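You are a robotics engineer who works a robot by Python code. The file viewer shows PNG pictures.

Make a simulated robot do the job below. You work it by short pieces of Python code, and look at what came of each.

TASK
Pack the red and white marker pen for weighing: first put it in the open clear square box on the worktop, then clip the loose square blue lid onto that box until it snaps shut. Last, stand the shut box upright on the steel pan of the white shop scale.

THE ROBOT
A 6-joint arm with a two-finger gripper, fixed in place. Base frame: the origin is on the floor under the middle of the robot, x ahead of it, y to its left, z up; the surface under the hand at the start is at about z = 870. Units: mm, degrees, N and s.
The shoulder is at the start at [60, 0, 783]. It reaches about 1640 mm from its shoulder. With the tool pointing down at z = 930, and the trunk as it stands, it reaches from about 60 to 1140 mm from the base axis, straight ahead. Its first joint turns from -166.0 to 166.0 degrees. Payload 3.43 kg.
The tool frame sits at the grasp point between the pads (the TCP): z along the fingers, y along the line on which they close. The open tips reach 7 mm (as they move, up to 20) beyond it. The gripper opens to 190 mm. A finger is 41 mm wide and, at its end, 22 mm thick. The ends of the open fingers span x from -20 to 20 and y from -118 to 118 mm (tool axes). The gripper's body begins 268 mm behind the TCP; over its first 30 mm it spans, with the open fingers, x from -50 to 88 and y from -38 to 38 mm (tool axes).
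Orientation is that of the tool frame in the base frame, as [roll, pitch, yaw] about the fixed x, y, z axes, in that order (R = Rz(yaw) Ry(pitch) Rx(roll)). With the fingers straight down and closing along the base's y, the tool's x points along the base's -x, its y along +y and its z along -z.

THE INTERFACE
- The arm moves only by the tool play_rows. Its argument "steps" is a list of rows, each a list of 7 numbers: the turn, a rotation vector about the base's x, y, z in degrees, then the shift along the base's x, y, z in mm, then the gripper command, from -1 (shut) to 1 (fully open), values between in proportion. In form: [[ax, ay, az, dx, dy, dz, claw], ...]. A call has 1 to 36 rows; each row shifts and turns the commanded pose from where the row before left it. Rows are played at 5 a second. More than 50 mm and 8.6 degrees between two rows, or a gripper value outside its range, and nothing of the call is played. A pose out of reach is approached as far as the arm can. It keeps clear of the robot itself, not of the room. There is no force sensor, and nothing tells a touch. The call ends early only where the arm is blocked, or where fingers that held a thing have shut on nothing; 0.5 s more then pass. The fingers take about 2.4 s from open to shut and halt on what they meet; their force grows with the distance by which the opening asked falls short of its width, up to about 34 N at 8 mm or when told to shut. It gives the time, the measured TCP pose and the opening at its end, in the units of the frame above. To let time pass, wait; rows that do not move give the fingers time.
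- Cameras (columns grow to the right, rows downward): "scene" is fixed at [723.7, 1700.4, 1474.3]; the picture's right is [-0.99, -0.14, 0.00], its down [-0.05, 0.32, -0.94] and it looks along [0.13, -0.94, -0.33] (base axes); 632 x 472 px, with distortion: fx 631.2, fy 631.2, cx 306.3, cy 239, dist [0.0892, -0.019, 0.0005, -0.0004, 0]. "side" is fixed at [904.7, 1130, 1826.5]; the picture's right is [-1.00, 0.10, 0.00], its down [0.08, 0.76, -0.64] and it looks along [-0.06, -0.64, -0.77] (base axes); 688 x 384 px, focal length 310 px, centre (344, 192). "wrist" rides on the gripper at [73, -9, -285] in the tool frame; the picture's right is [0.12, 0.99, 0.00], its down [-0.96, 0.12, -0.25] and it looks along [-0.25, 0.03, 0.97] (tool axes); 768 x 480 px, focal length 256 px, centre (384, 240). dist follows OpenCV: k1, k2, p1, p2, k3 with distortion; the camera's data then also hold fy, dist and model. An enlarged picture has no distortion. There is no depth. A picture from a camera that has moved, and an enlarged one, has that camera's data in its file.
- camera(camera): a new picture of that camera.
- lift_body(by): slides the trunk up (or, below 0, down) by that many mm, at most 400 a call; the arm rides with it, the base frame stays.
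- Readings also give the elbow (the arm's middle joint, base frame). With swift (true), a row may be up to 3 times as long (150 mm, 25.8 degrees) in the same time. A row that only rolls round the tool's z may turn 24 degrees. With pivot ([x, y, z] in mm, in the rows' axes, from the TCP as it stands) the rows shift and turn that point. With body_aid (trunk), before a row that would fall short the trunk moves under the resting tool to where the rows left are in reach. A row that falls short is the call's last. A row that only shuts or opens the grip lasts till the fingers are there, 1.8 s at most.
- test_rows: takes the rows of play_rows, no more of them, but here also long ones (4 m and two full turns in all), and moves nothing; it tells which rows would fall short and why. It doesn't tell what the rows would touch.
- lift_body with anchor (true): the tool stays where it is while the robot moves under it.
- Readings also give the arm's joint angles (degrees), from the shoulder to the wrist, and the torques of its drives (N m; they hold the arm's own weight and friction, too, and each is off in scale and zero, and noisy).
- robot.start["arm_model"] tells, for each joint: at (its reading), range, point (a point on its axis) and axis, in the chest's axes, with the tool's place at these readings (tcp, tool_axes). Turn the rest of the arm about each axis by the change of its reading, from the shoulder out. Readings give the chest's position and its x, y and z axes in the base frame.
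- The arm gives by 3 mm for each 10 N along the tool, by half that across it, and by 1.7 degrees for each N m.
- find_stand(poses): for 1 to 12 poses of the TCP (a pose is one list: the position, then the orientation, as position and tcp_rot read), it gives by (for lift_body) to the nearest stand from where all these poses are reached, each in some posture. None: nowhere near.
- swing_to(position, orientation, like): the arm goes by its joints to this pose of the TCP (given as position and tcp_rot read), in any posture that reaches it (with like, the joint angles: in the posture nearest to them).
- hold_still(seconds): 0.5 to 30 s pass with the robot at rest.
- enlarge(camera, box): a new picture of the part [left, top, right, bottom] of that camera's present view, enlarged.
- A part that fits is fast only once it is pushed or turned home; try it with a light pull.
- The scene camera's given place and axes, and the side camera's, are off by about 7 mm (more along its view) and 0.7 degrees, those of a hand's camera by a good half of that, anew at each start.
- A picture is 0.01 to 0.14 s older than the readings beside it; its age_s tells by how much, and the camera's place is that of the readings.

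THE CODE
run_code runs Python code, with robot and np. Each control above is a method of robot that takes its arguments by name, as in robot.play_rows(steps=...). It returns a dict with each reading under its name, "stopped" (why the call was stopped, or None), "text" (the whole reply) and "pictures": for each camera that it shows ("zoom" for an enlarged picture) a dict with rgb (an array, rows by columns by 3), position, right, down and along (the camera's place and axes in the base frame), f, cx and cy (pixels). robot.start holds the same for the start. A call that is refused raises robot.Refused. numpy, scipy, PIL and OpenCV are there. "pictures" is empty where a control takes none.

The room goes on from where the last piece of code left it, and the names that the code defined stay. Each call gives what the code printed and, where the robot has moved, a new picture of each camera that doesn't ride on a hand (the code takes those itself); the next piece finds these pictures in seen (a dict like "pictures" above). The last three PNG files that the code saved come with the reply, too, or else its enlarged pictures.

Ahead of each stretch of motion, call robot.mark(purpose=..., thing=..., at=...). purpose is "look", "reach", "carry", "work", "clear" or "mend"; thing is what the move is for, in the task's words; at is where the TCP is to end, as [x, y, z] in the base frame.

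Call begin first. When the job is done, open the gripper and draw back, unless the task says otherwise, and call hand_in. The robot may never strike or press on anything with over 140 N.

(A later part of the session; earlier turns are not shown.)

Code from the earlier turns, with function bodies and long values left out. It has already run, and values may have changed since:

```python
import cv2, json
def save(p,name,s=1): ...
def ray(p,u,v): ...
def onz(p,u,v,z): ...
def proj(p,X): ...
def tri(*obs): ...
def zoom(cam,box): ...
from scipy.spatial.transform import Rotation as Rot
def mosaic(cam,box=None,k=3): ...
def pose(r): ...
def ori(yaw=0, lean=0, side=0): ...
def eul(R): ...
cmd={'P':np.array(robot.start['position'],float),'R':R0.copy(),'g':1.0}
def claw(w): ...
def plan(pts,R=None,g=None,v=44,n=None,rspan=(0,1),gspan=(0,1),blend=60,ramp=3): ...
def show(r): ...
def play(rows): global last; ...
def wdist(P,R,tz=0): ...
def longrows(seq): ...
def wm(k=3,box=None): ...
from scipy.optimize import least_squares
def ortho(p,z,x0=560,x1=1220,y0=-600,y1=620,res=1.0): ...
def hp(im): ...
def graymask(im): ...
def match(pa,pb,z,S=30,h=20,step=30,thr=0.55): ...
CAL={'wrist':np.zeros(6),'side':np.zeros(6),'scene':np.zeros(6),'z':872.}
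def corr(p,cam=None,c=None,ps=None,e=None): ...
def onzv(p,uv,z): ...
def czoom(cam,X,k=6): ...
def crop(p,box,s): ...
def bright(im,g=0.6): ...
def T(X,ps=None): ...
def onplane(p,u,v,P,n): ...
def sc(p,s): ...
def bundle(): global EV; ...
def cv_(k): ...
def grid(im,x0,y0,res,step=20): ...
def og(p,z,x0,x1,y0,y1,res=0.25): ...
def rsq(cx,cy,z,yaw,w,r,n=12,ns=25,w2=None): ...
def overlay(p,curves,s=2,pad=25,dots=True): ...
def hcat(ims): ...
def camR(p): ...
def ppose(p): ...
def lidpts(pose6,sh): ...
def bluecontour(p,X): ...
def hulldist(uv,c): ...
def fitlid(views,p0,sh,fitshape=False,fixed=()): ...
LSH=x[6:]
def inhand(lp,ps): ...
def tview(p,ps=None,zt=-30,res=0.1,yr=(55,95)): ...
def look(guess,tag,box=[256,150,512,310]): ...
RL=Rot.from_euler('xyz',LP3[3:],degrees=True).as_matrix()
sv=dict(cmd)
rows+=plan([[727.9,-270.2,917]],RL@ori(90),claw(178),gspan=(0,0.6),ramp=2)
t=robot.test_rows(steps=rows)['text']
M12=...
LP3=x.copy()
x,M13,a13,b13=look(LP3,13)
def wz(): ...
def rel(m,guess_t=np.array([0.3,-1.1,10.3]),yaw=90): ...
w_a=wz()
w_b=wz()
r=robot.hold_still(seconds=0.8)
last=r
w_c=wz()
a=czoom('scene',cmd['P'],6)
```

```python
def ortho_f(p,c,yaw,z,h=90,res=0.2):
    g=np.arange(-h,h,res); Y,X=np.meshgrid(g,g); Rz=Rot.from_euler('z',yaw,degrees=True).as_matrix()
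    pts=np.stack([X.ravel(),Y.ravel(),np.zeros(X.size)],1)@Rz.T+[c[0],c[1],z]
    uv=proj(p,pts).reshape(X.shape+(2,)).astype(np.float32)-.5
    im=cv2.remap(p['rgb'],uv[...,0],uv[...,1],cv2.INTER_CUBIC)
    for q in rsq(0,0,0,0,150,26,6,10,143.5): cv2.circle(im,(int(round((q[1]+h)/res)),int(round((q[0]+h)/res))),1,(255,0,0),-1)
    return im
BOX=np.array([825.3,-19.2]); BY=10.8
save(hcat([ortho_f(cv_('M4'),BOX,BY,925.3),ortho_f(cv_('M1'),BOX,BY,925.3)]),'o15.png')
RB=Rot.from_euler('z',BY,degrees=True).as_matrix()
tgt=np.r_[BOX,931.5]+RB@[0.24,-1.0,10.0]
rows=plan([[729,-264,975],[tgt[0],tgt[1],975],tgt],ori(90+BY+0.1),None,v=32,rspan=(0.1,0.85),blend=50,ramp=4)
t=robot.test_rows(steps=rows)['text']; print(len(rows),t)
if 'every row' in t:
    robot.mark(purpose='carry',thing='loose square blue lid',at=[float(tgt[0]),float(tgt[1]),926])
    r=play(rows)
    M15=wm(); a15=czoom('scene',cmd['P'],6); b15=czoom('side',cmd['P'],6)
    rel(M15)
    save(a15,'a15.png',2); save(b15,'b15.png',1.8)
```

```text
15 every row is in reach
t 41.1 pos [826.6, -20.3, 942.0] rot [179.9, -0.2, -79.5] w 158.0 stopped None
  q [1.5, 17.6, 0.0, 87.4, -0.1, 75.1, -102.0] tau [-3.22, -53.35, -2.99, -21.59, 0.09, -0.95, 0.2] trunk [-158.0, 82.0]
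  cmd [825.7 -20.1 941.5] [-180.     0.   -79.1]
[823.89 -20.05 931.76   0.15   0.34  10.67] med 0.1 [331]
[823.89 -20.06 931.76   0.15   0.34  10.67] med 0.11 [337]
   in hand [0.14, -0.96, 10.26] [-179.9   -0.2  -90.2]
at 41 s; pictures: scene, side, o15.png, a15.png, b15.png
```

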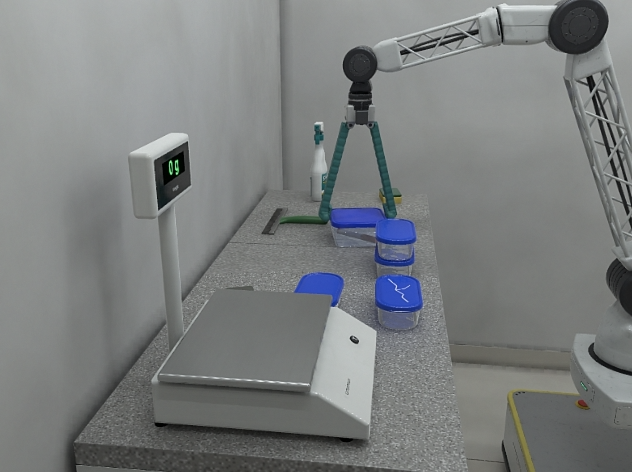

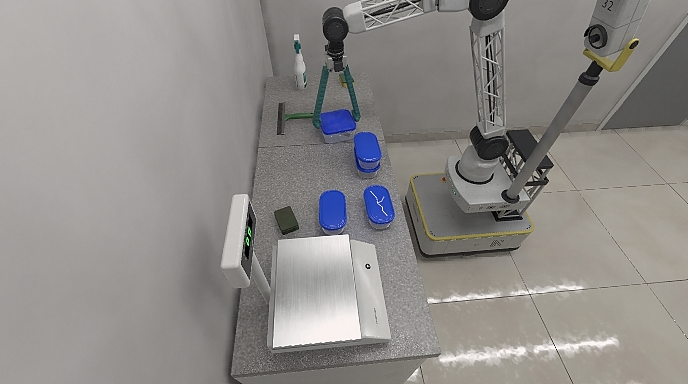

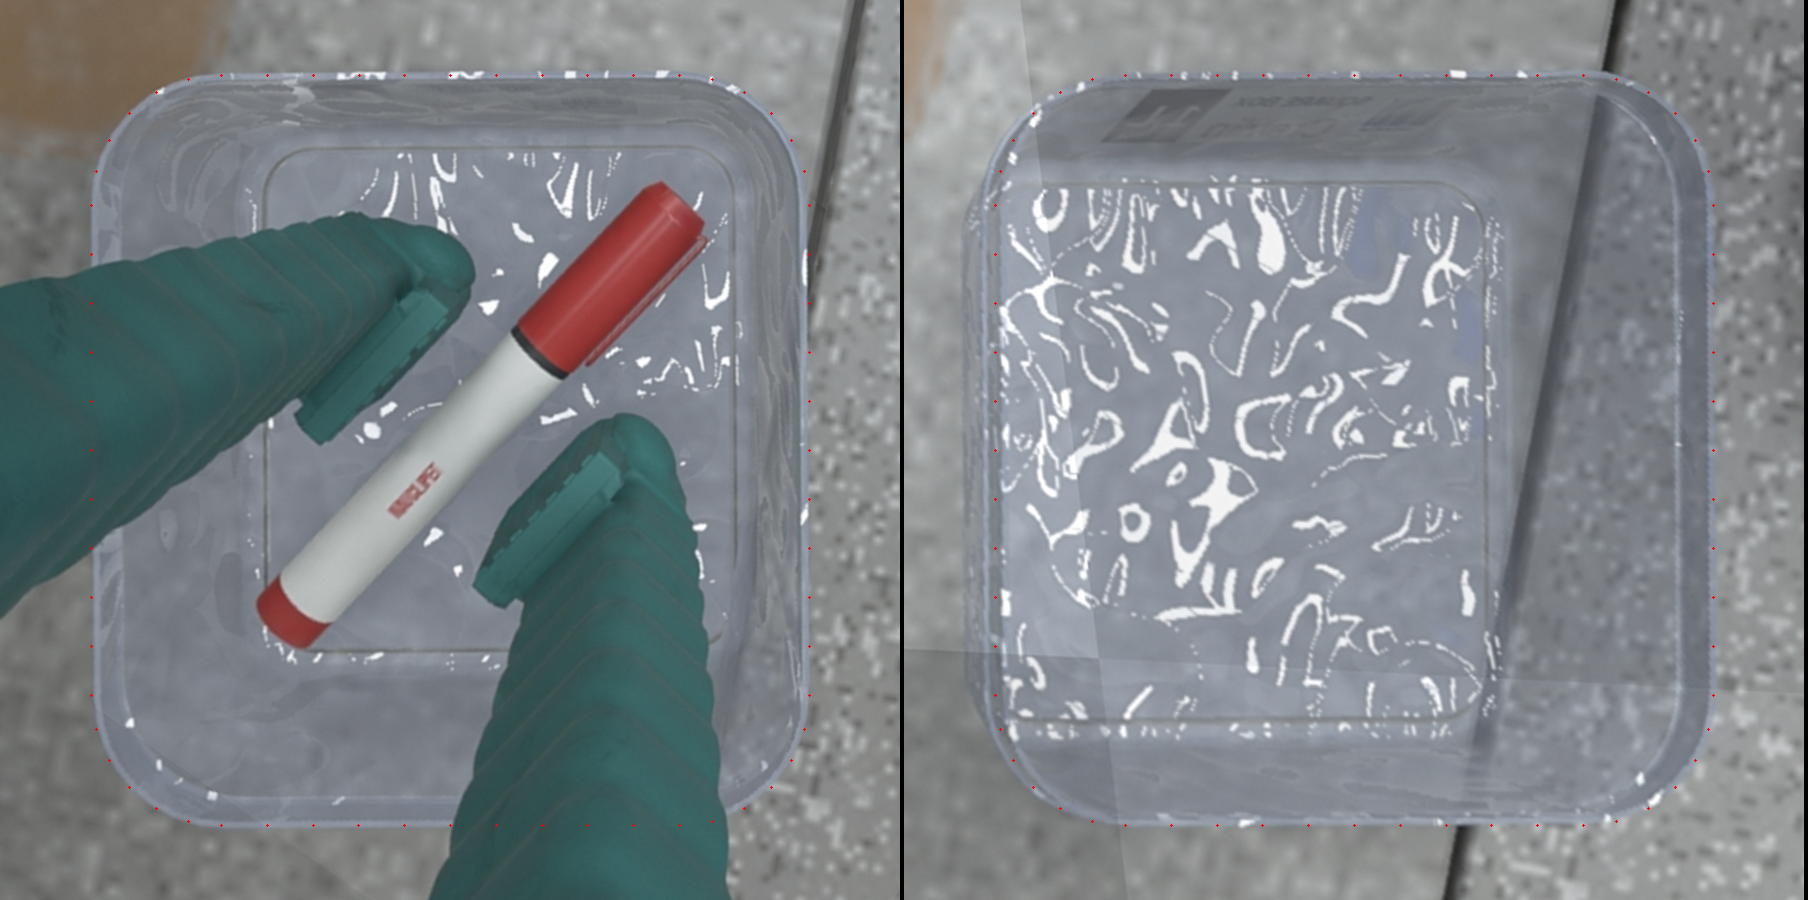

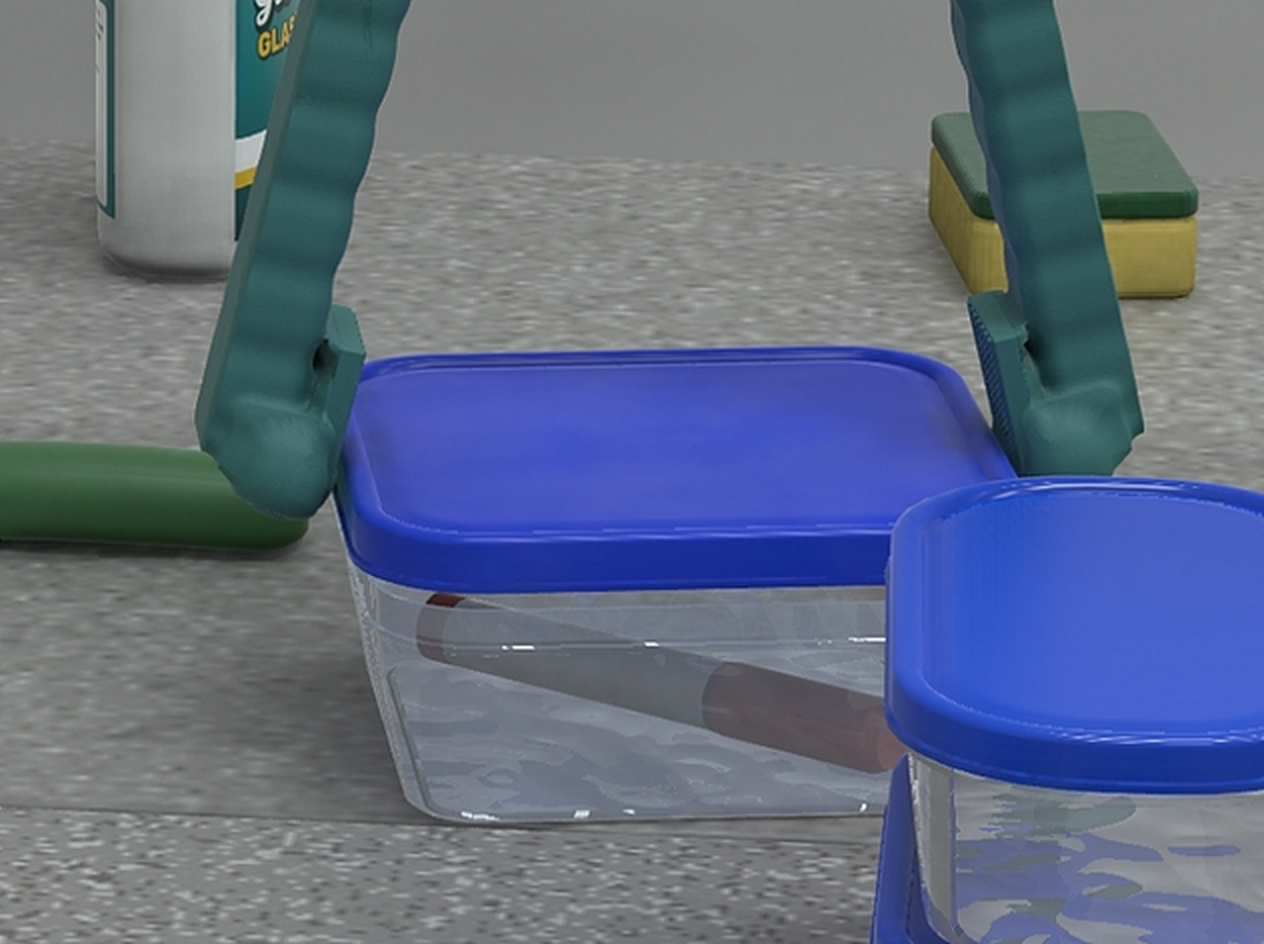

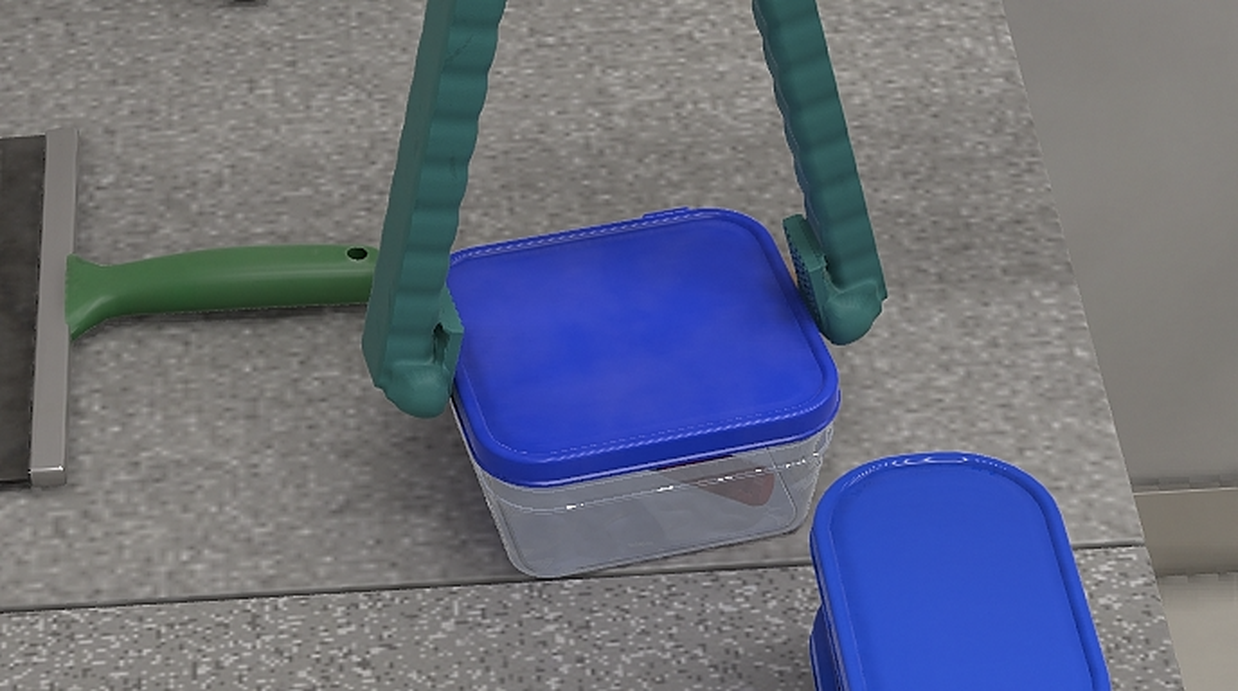

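```python
def locate(m,refs=('M3','M1','SD')):
    q=corr(m); obs=[]
    for k in refs:
        mt=match(q,cv_(k),CAL['z'],S=8)
        if len(mt): obs.append((onzv(cv_(k),mt[:,2:],CAL['z']),mt[:,:2]))
    X=np.vstack([o[0] for o in obs]); U=np.vstack([o[1] for o in obs])
    s=least_squares(lambda e:np.r_[(proj(corr(m,e=e),X)-U).ravel(),e[:3]/2,e[3:]/0.3],np.zeros(6),loss='soft_l1')
    print('locate',len(X),np.round(s.x,2).tolist(),round(float(np.median(abs(s.fun))),2))
    return corr(m,e=s.x)
Q15=locate(M15)
g=[825,-19.5,931.7,0,0,10.7]
x=fitlid([Q15],g,LSH); x=fitlid([corr(b15)],g,LSH,fixed=(2,3,4)); x15=fitlid([Q15,corr(a15),corr(b15)],g,LSH)
save(M15,'m15.png',0.6)
```

```text
locate 318 [1.06, -0.02, -0.22, -0.02, -0.07, 0.03] 0.11
[825.3  -20.18 931.49   0.12   0.27  10.69] med 0.1 [329]
[825.32 -19.61 931.7   -0.01   0.    10.82] med 0.31 [121]
[825.27 -20.08 931.41  -0.23   0.23  10.69] med 0.13 [329, 160, 121]
at 41 s; pictures: m15.png
```

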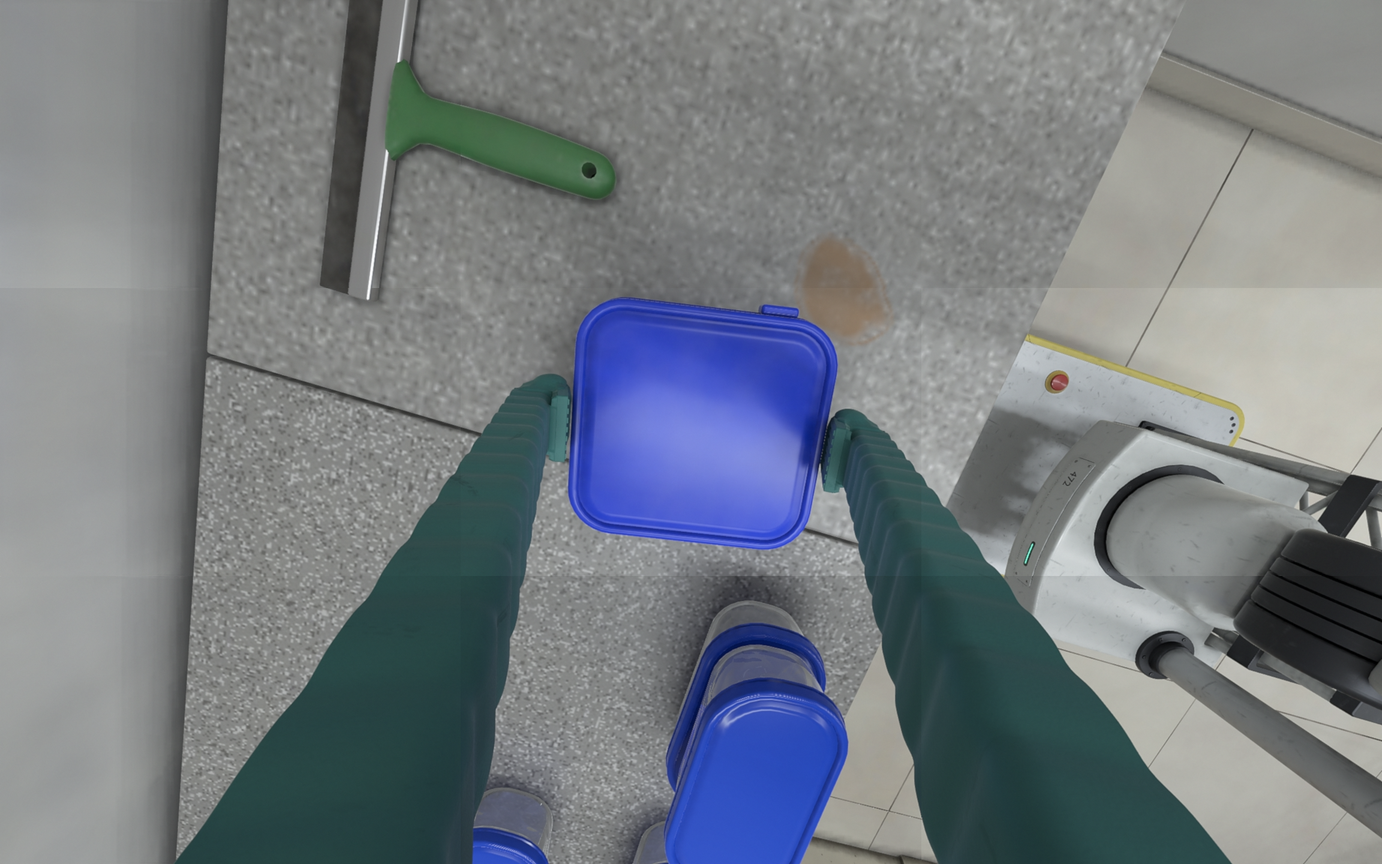

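```python
g=cmd['g']
r=play([[0,0,0.1,0,0.85,-3,g],[0,0,0,0,0,-4,g],[0,0,0,0,0,-4,g],[0,0,0,0,0,-3,g]])
def look2(guess,tag):
    m=wm(3,[128,0,640,320]); a=czoom('scene',guess[:3],6); b=czoom('side',guess[:3],6)
    q=locate(m); x=fitlid([q,corr(a),corr(b)],guess,LSH); x=fitlid([q,corr(a),corr(b)],x,LSH)
    print('in hand',inhand(x,pose(last)))
    save(a,f'a{tag}.png',2); save(b,f'b{tag}.png',1.8)
    return x,m,a,b
x16,M16,a16,b16=look2([825.2,-19.3,918,0,0,10.8],16); rel(M16)
```

```text
t 42.2 pos [825.5, -18.9, 928.4] rot [-180.0, 0.0, -78.8] w 158.0 stopped None
  q [1.4, 17.7, 0.0, 88.7, -0.1, 73.6, -102.4] tau [-3.75, -54.31, -2.11, -20.05, 0.17, -0.55, 0.2] trunk [-158.0, 82.0]
  cmd [825.7 -19.3 927.5] [180.   0. -79.]
locate 135 [-0.12, 0.96, 0.07, -0.12, -0.0, 0.08] 0.21
[825.15 -18.86 918.68  -0.18   0.07  11.23] med 0.15 [344, 161, 120]
[825.15 -18.86 918.68  -0.18   0.07  11.23] med 0.15 [344, 161, 120]
in hand (array([ 0.3, -0.1,  9.7]), array([-179.9,    0.2,  -90. ]))
[825.32 -19.14 918.15   0.3    0.04  11.08] med 0.11 [330]
[825.32 -19.14 918.15   0.3    0.04  11.08] med 0.11 [337]
   in hand [0.21, -0.93, 10.2] [179.9  -0.4 -90.1]
at 42 s; pictures: scene, side, a16.png, b16.png
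```

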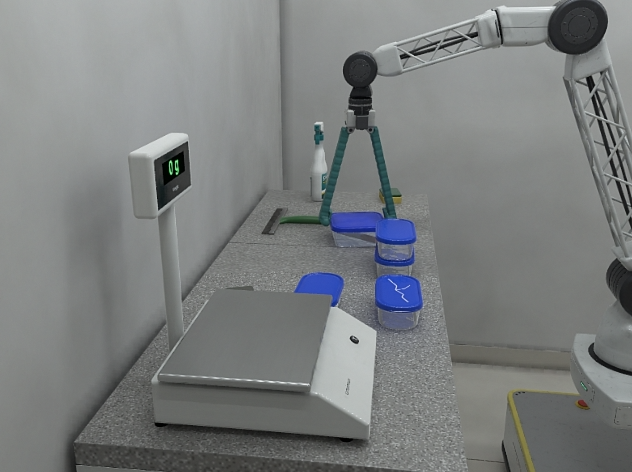

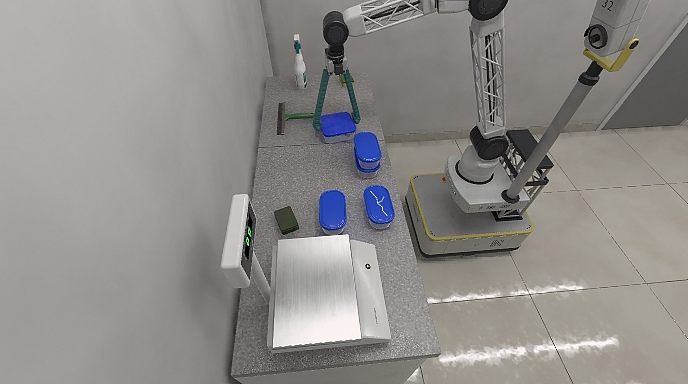

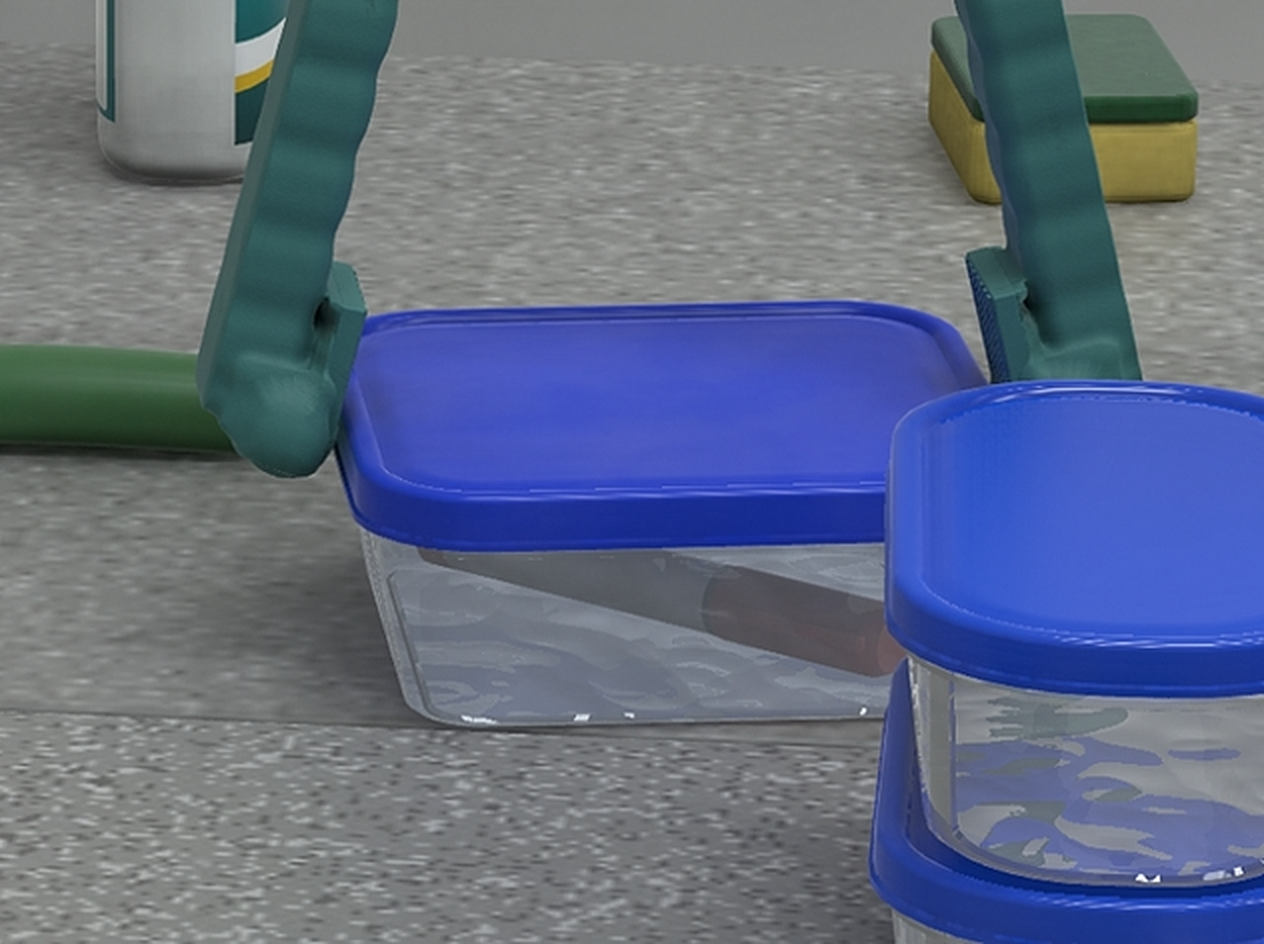

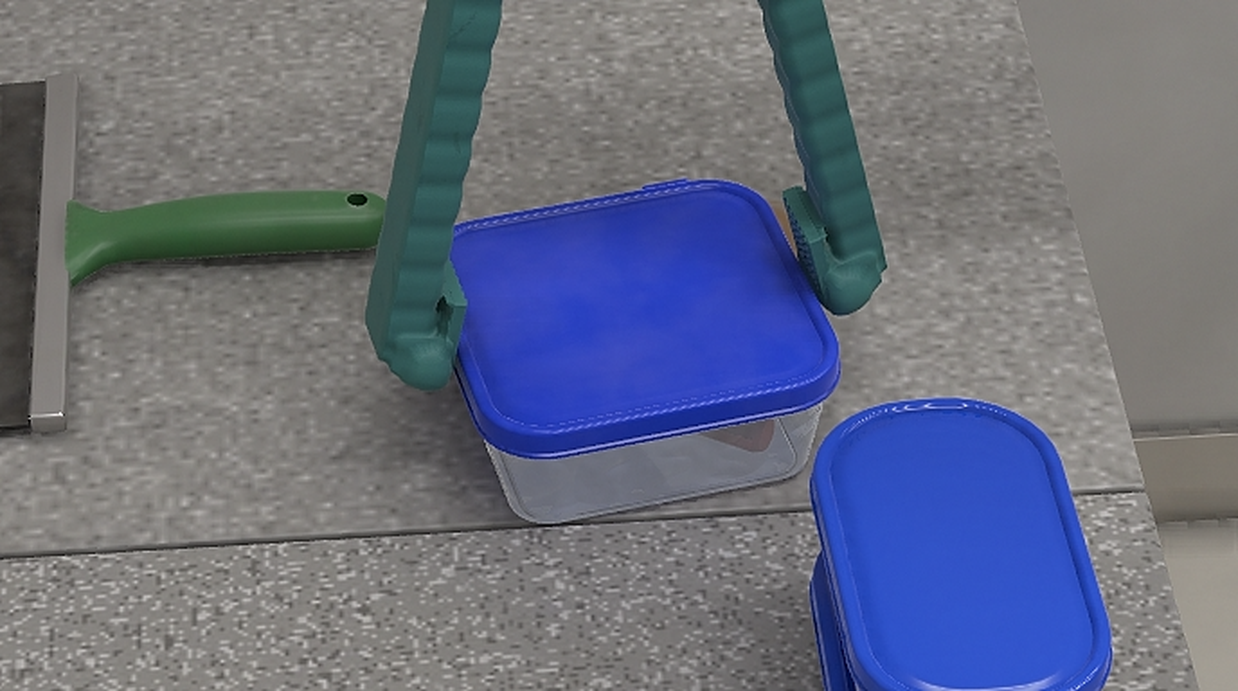

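```python
robot.mark(purpose='work',thing='loose square blue lid',at=[825.7,-19.3,915])
r=play([[0,0,0,0,0,-3,g]]*4)
x17,M17,a17,b17=look2([825.2,-19.1,916,0,0,11],17); rel(M17,np.array([0.2,-1,6.]))
```

```text
t 43.5 pos [825.2, -19.3, 920.0] rot [-179.4, 0.1, -78.9] w 160.1 stopped None
  q [1.5, 17.5, 0.0, 89.9, 0.1, 72.0, -102.7] tau [-3.83, -42.7, -2.36, -12.43, -0.43, -0.72, 0.35] trunk [-158.0, 82.0]
  cmd [825.7 -19.3 915.5] [180.   0. -79.]
locate 127 [-0.52, 0.19, -0.8, -0.11, 0.03, 0.03] 0.18
[824.99 -19.01 917.86  -0.04   0.23  11.09] med 0.13 [317, 160, 112]
[824.99 -19.01 917.86  -0.04   0.23  11.09] med 0.13 [318, 159, 112]
in hand (array([ 0.1, -0.3,  2.1]), array([-179.2,    0.1,  -90. ]))
[825.69 -18.73 918.83   0.26   0.06  11.04] med 0.11 [329]
[825.69 -18.73 918.83   0.26   0.06  11.03] med 0.1 [318]
   in hand [0.09, -1.3, 2.98] [-179.4   -0.2  -89.9]
at 44 s; pictures: scene, side, a17.png, b17.png
```

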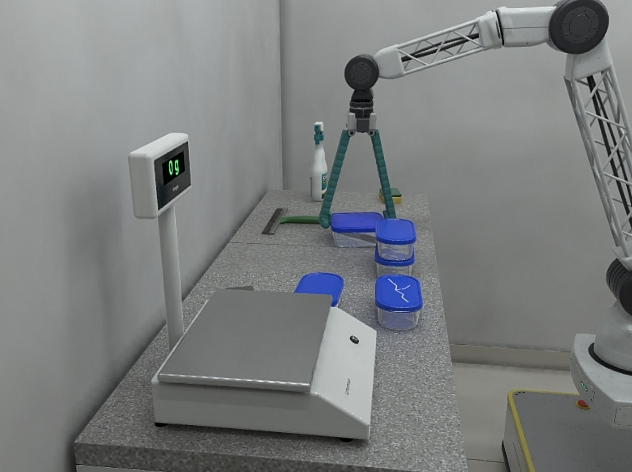

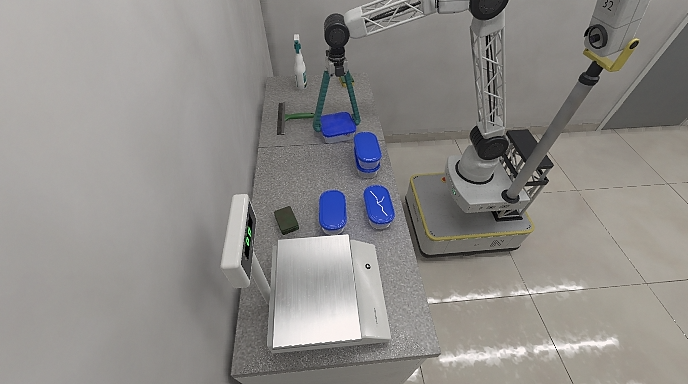

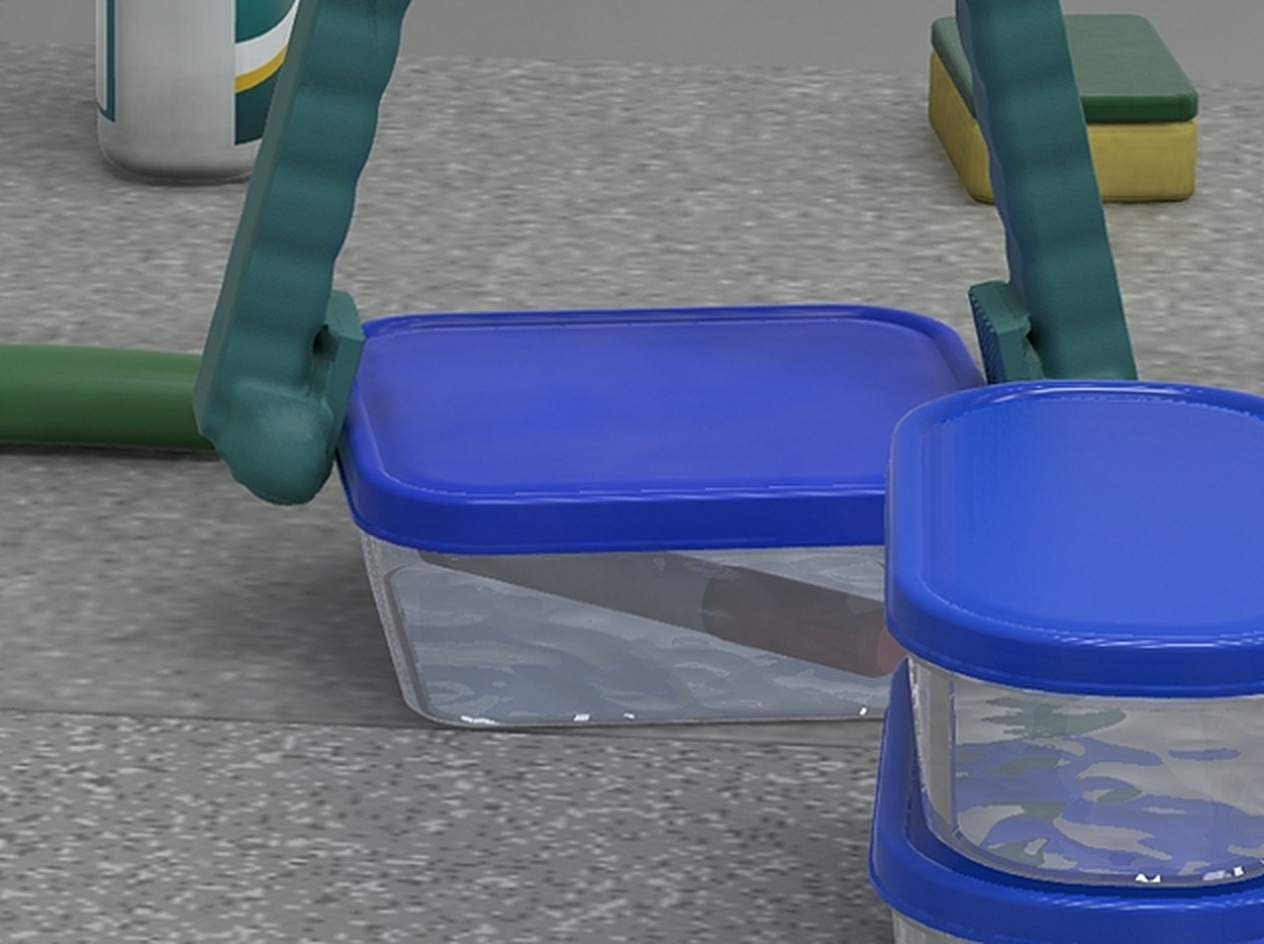

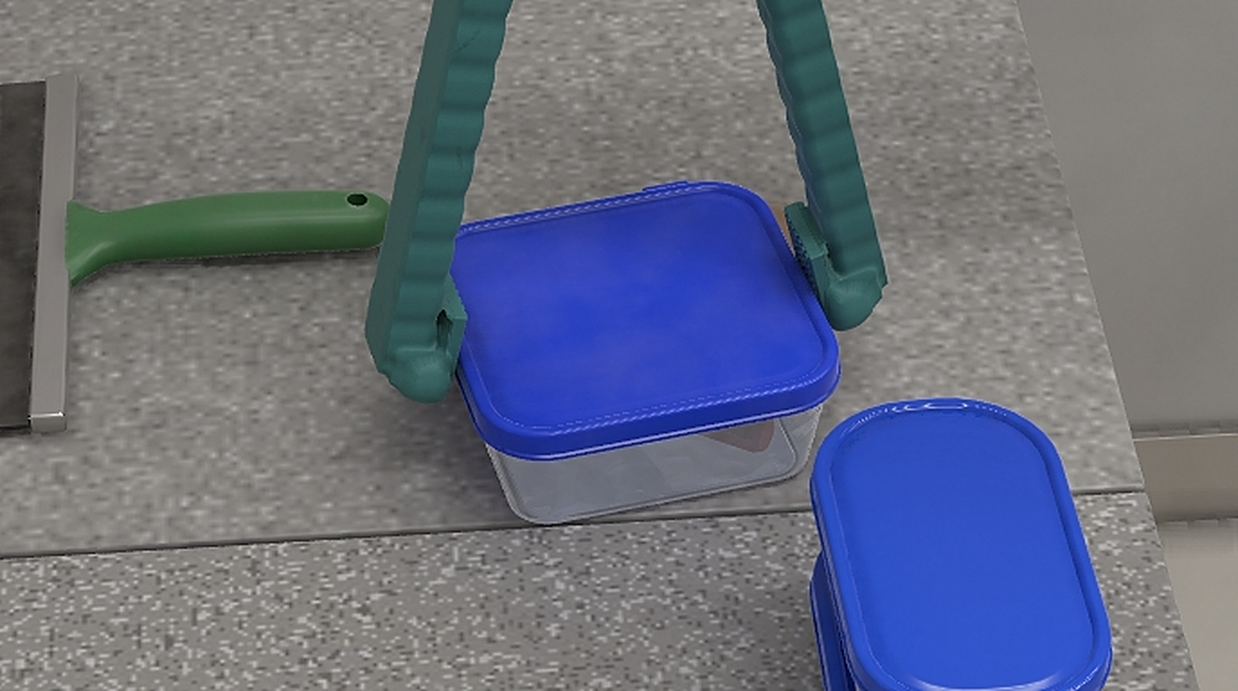

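```python
g=claw(152)
robot.mark(purpose='work',thing='loose square blue lid',at=[825.7,-19.3,912])
r=play([[0,0,0,0,0,0,g]]+[[0,0,0,0,0,-2.5,g]]*4)
x18,M18,a18,b18=look2([825.2,-19.1,916,0,0,11],18); rel(M18,np.array([0.2,-1,2.]))
```

```text
t 45.1 pos [823.5, -20.0, 920.0] rot [-179.3, -0.1, -78.7] w 160.1 stopped None
  q [1.5, 17.5, 0.0, 90.1, 0.1, 71.8, -102.7] tau [-6.61, -26.47, -2.05, -1.88, 1.06, -1.28, 0.38] trunk [-158.0, 82.0]
  cmd [825.7 -19.3 905.5] [180.   0. -79.]
locate 131 [0.71, -0.43, -0.38, -0.02, 0.04, 0.05] 0.21
[824.96 -18.99 916.83  -0.     0.06  11.09] med 0.13 [327, 159, 110]
[824.96 -18.99 916.83  -0.     0.06  11.09] med 0.13 [320, 159, 110]
in hand (array([-1.6, -0.7,  3.2]), array([-179.2,   -0.1,  -89.8]))
[824.54 -18.45 917.29   0.13  -0.01  11.02] med 0.11 [331]
[824.54 -18.45 917.29   0.13  -0.02  11.02] med 0.11 [321]
   in hand [0.08, -1.32, 2.9] [-179.4   -0.2  -89.9]
at 45 s; pictures: scene, side, a18.png, b18.png
```

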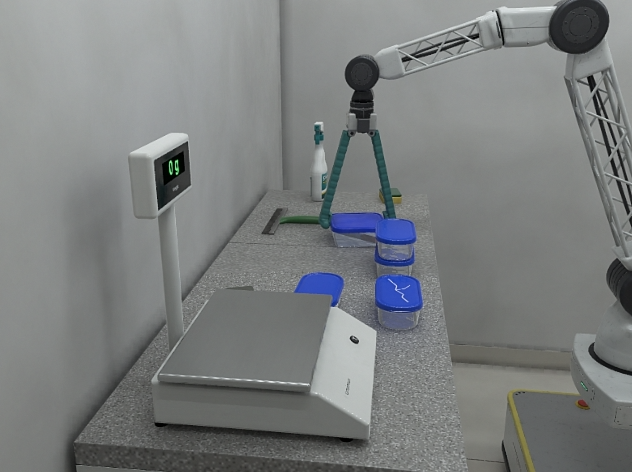

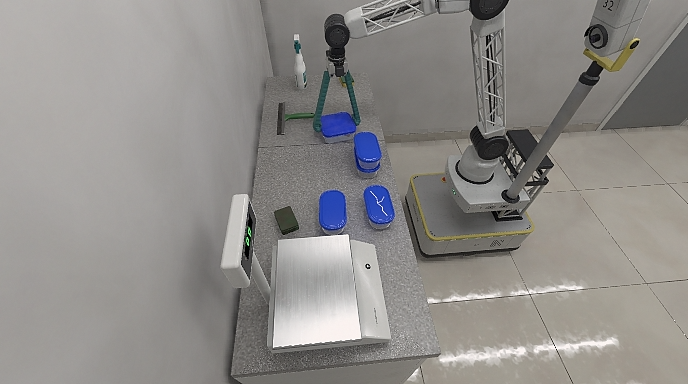

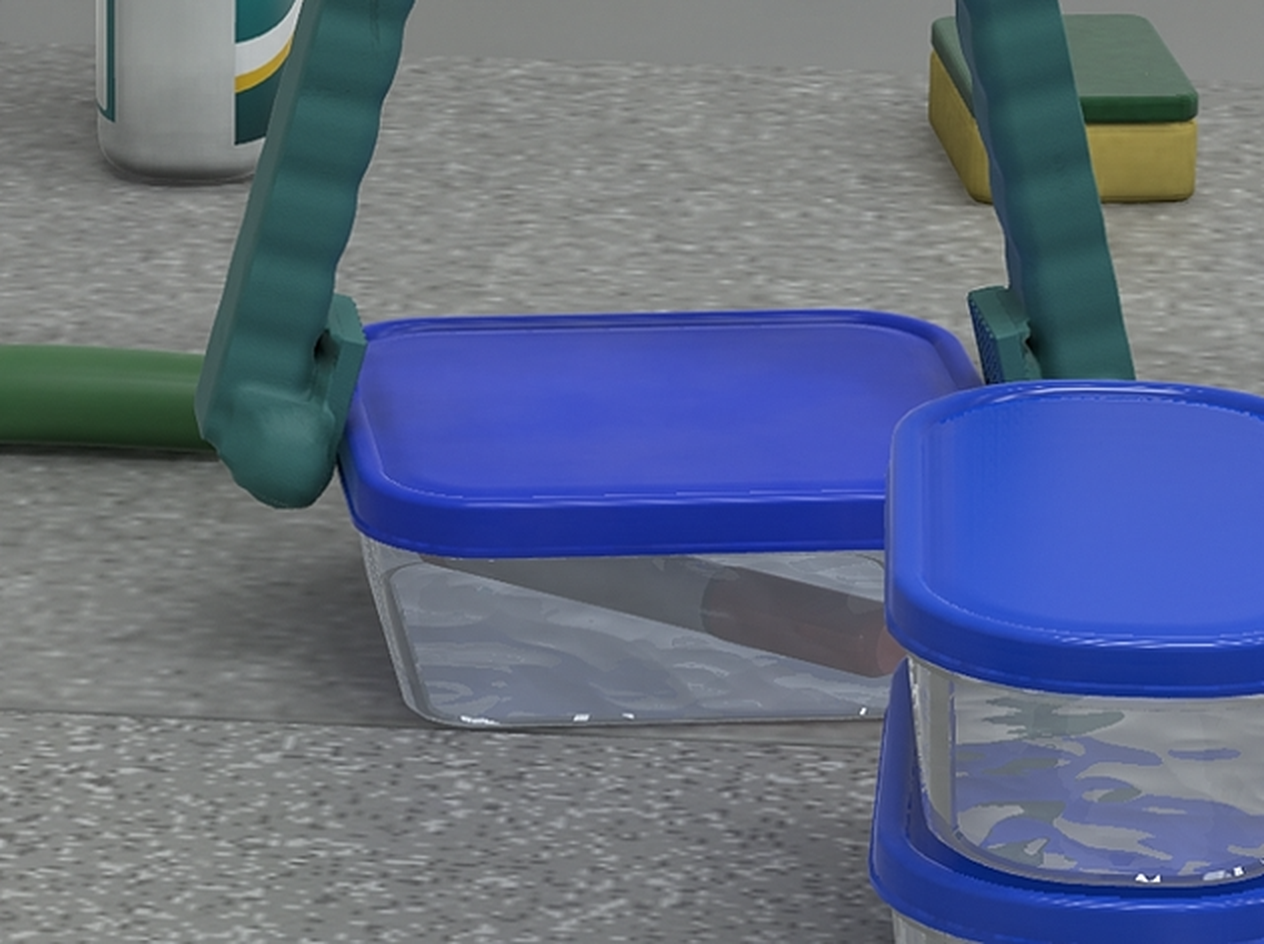

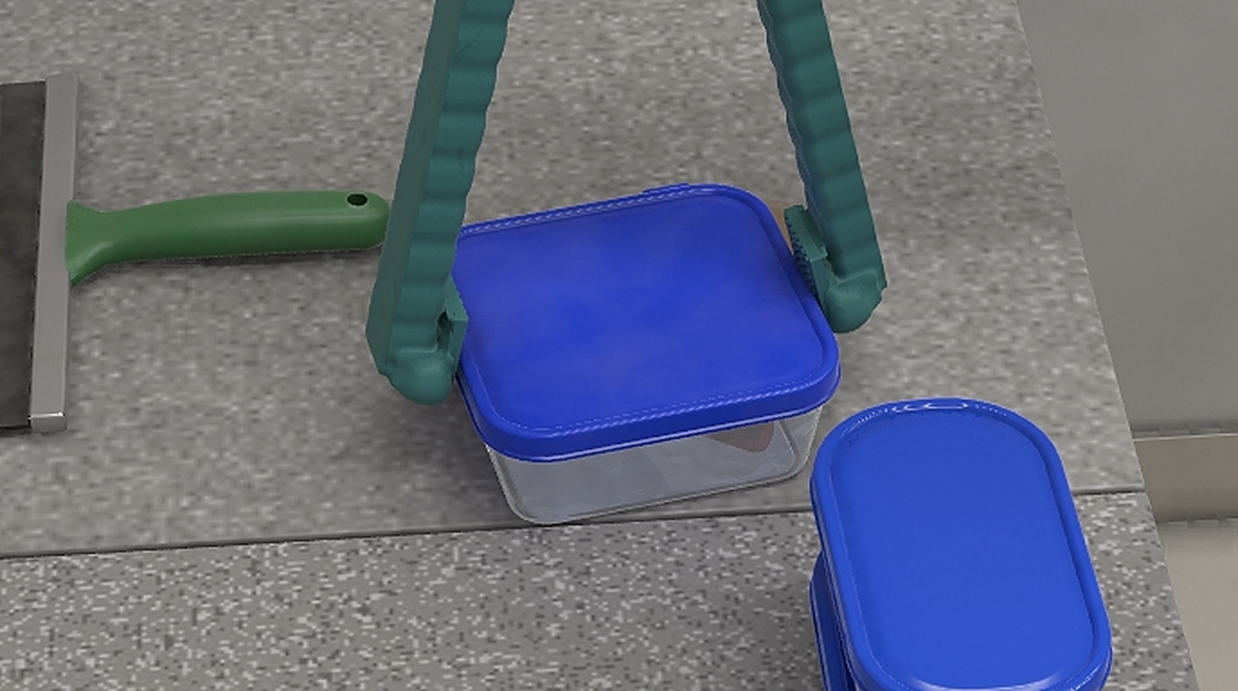

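```python
r=play([[0,0,0,0,0,-2.5,g]]*3)
x19,M19,a19,b19=look2([825.0,-19.0,916,0,0,11],19); rel(M19,np.array([0.2,-1,1.]))
```

```text
t 45.9 pos [823.6, -20.0, 919.9] rot [-179.3, -0.1, -78.7] w 160.1 stopped None
  q [1.5, 17.6, 0.0, 90.1, 0.1, 71.7, -102.7] tau [-4.5, -12.44, -2.26, 6.12, -0.29, -1.41, 0.26] trunk [-158.0, 82.0]
  cmd [825.7 -19.3 898. ] [180.   0. -79.]
locate 131 [0.62, -0.45, -0.43, -0.01, 0.03, 0.05] 0.21
[824.96 -18.98 916.73   0.01   0.    11.08] med 0.13 [321, 159, 109]
[824.96 -18.98 916.73   0.01   0.    11.08] med 0.13 [324, 159, 109]
in hand (array([-1.5, -0.7,  3.2]), array([-179.3,   -0.1,  -89.8]))
[824.57 -18.51 917.21   0.19  -0.02  11.04] med 0.11 [332]
[824.56 -18.51 917.21   0.18  -0.02  11.03] med 0.11 [324]
   in hand [0.1, -1.32, 2.86] [-179.3   -0.2  -89.9]
at 46 s; pictures: scene, side, a19.png, b19.png
```

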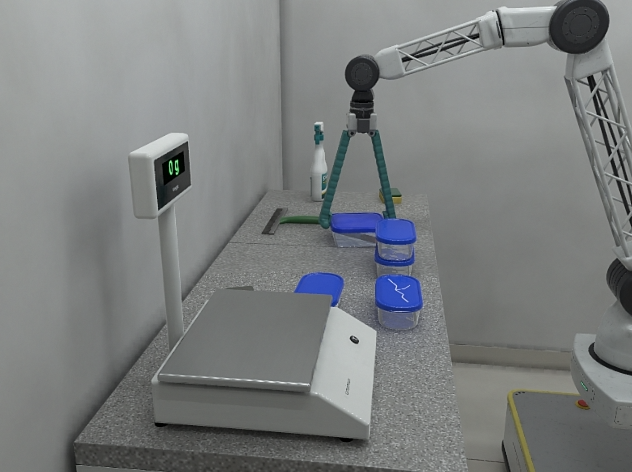

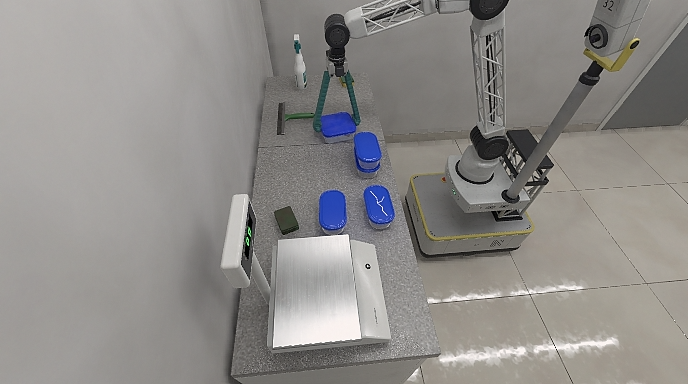

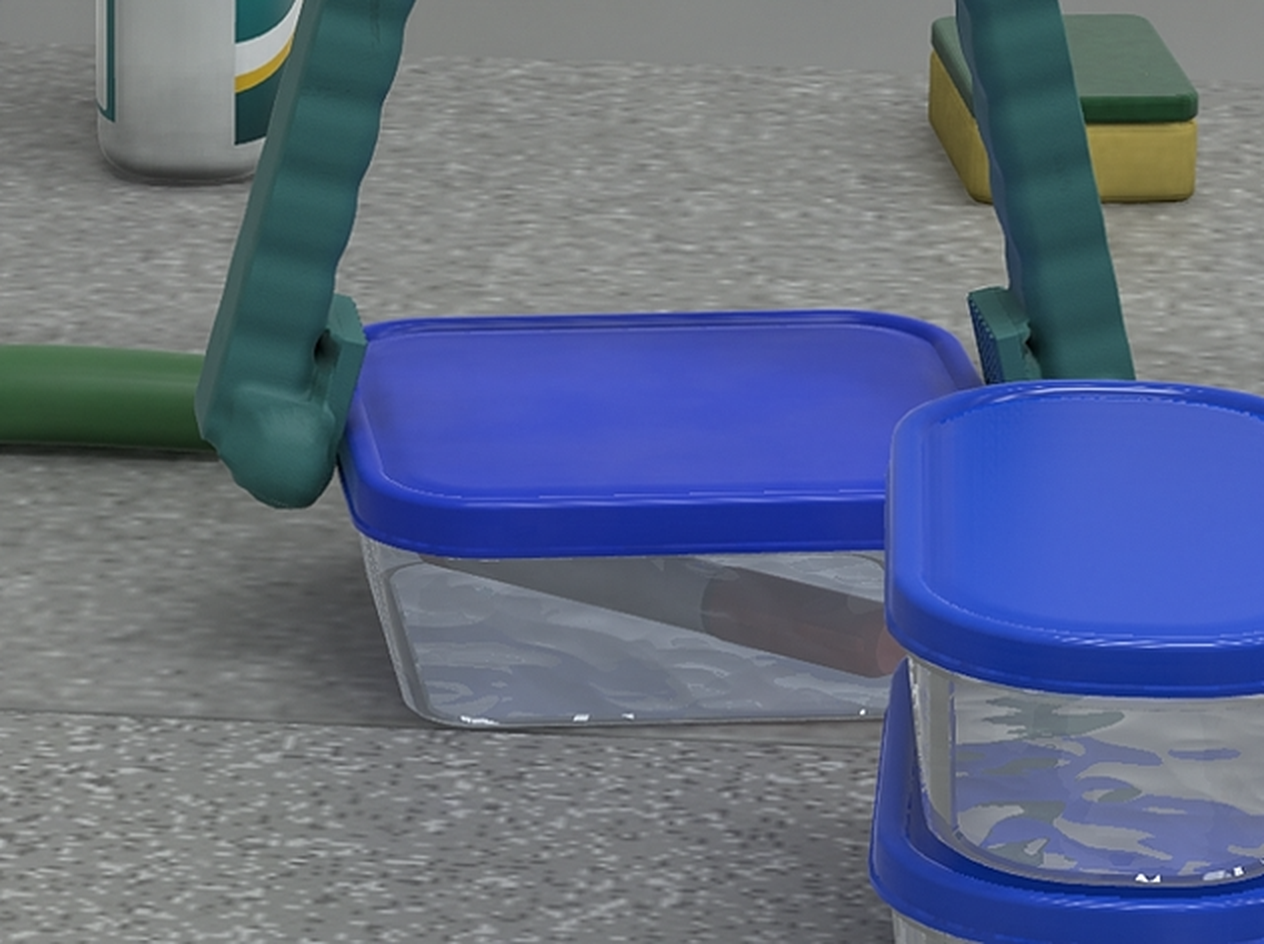

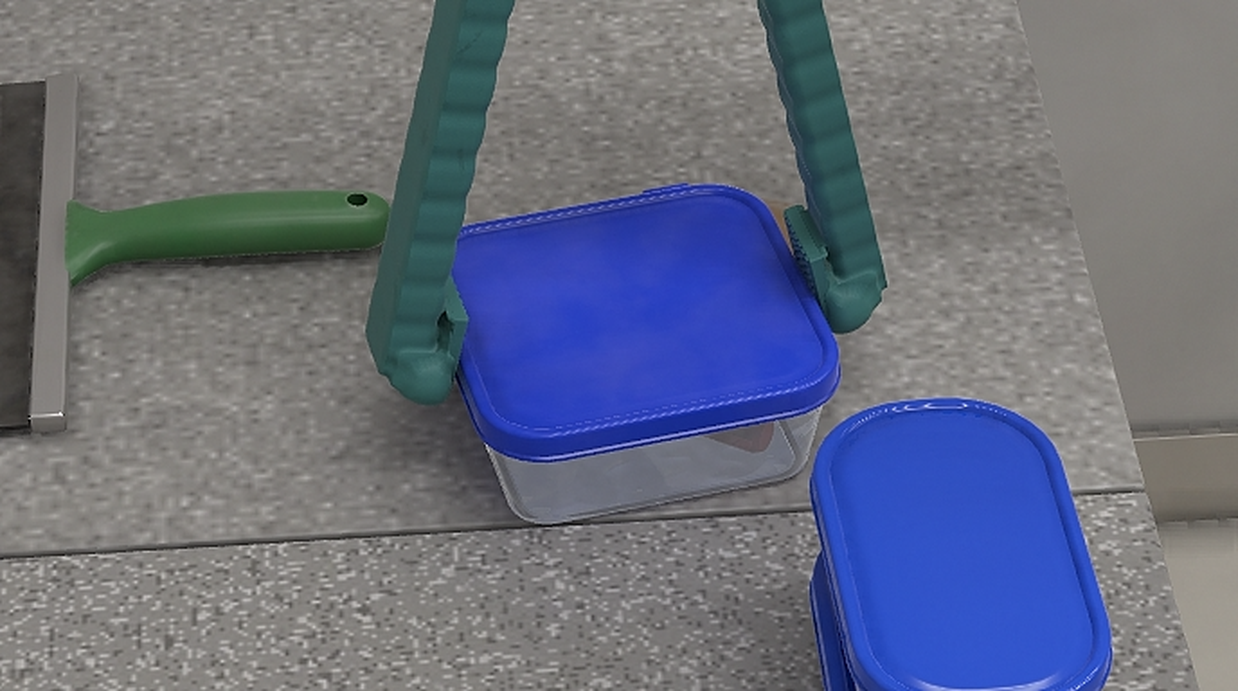

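```python
LEAN=27; BYW=11.08
RB=Rot.from_euler('z',BYW,degrees=True).as_matrix()
G2=np.array([825.0,-19.0,900.3])+RB@[0.5,19.5,0]
robot.mark(purpose='clear',thing='loose square blue lid',at=[825.7,-19.3,920])
r=play([[0,0,0,0,0,7,g],[0,0,0,0,0,8,g],[0,0,0,0,0,6,g],[0,0,0,0,0,0,claw(186)]])
if r['width']>180:
    rows=plan([G2],ori(90+BYW,LEAN),None,v=10,ramp=2)
    t=robot.test_rows(steps=rows)['text']; print(len(rows),t)
    if 'every row' in t:
        robot.mark(purpose='reach',thing='shut box',at=[float(v) for v in G2])
        r=play(rows)
x20,M20,a20,b20=look2([825.0,-19.0,916.8,0,0,11],20); save(M20,'m20.png')
```

```text
t 47.4 pos [823.4, -18.3, 919.3] rot [179.9, 0.0, -78.7] w 185.7 stopped None
  q [1.4, 17.7, 0.0, 89.7, 0.0, 72.5, -102.5] tau [-4.2, -52.82, -3.01, -21.11, -0.01, -0.96, 0.18] trunk [-158.0, 82.0]
  cmd [825.7 -19.3 919. ] [180.   0. -79.]
5 every row is in reach
t 48.9 pos [821.3, 1.1, 899.8] rot [179.8, 27.2, -78.6] w 185.7 stopped None
  q [13.1, 23.5, 0.0, 87.9, 24.8, 81.5, -120.9] tau [-5.41, -60.34, -2.43, -20.34, 0.7, -0.37, 0.26] trunk [-158.0, 82.0]
  cmd [821.7   0.2 900.3] [180.   27.  -78.9]
locate 168 [-1.09, -0.32, 0.17, 0.06, -0.04, 0.05] 0.13
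[824.01 -18.36 917.1    0.02   0.06  11.03] med 0.14 [367, 181, 142]
[824.01 -18.36 917.1    0.02   0.06  11.03] med 0.14 [366, 182, 142]
in hand (array([  1.1,  19.6, -17.3]), array([179.9,  27.2, -89.6]))
at 49 s; pictures: scene, side, a20.png, b20.png, m20.png
```

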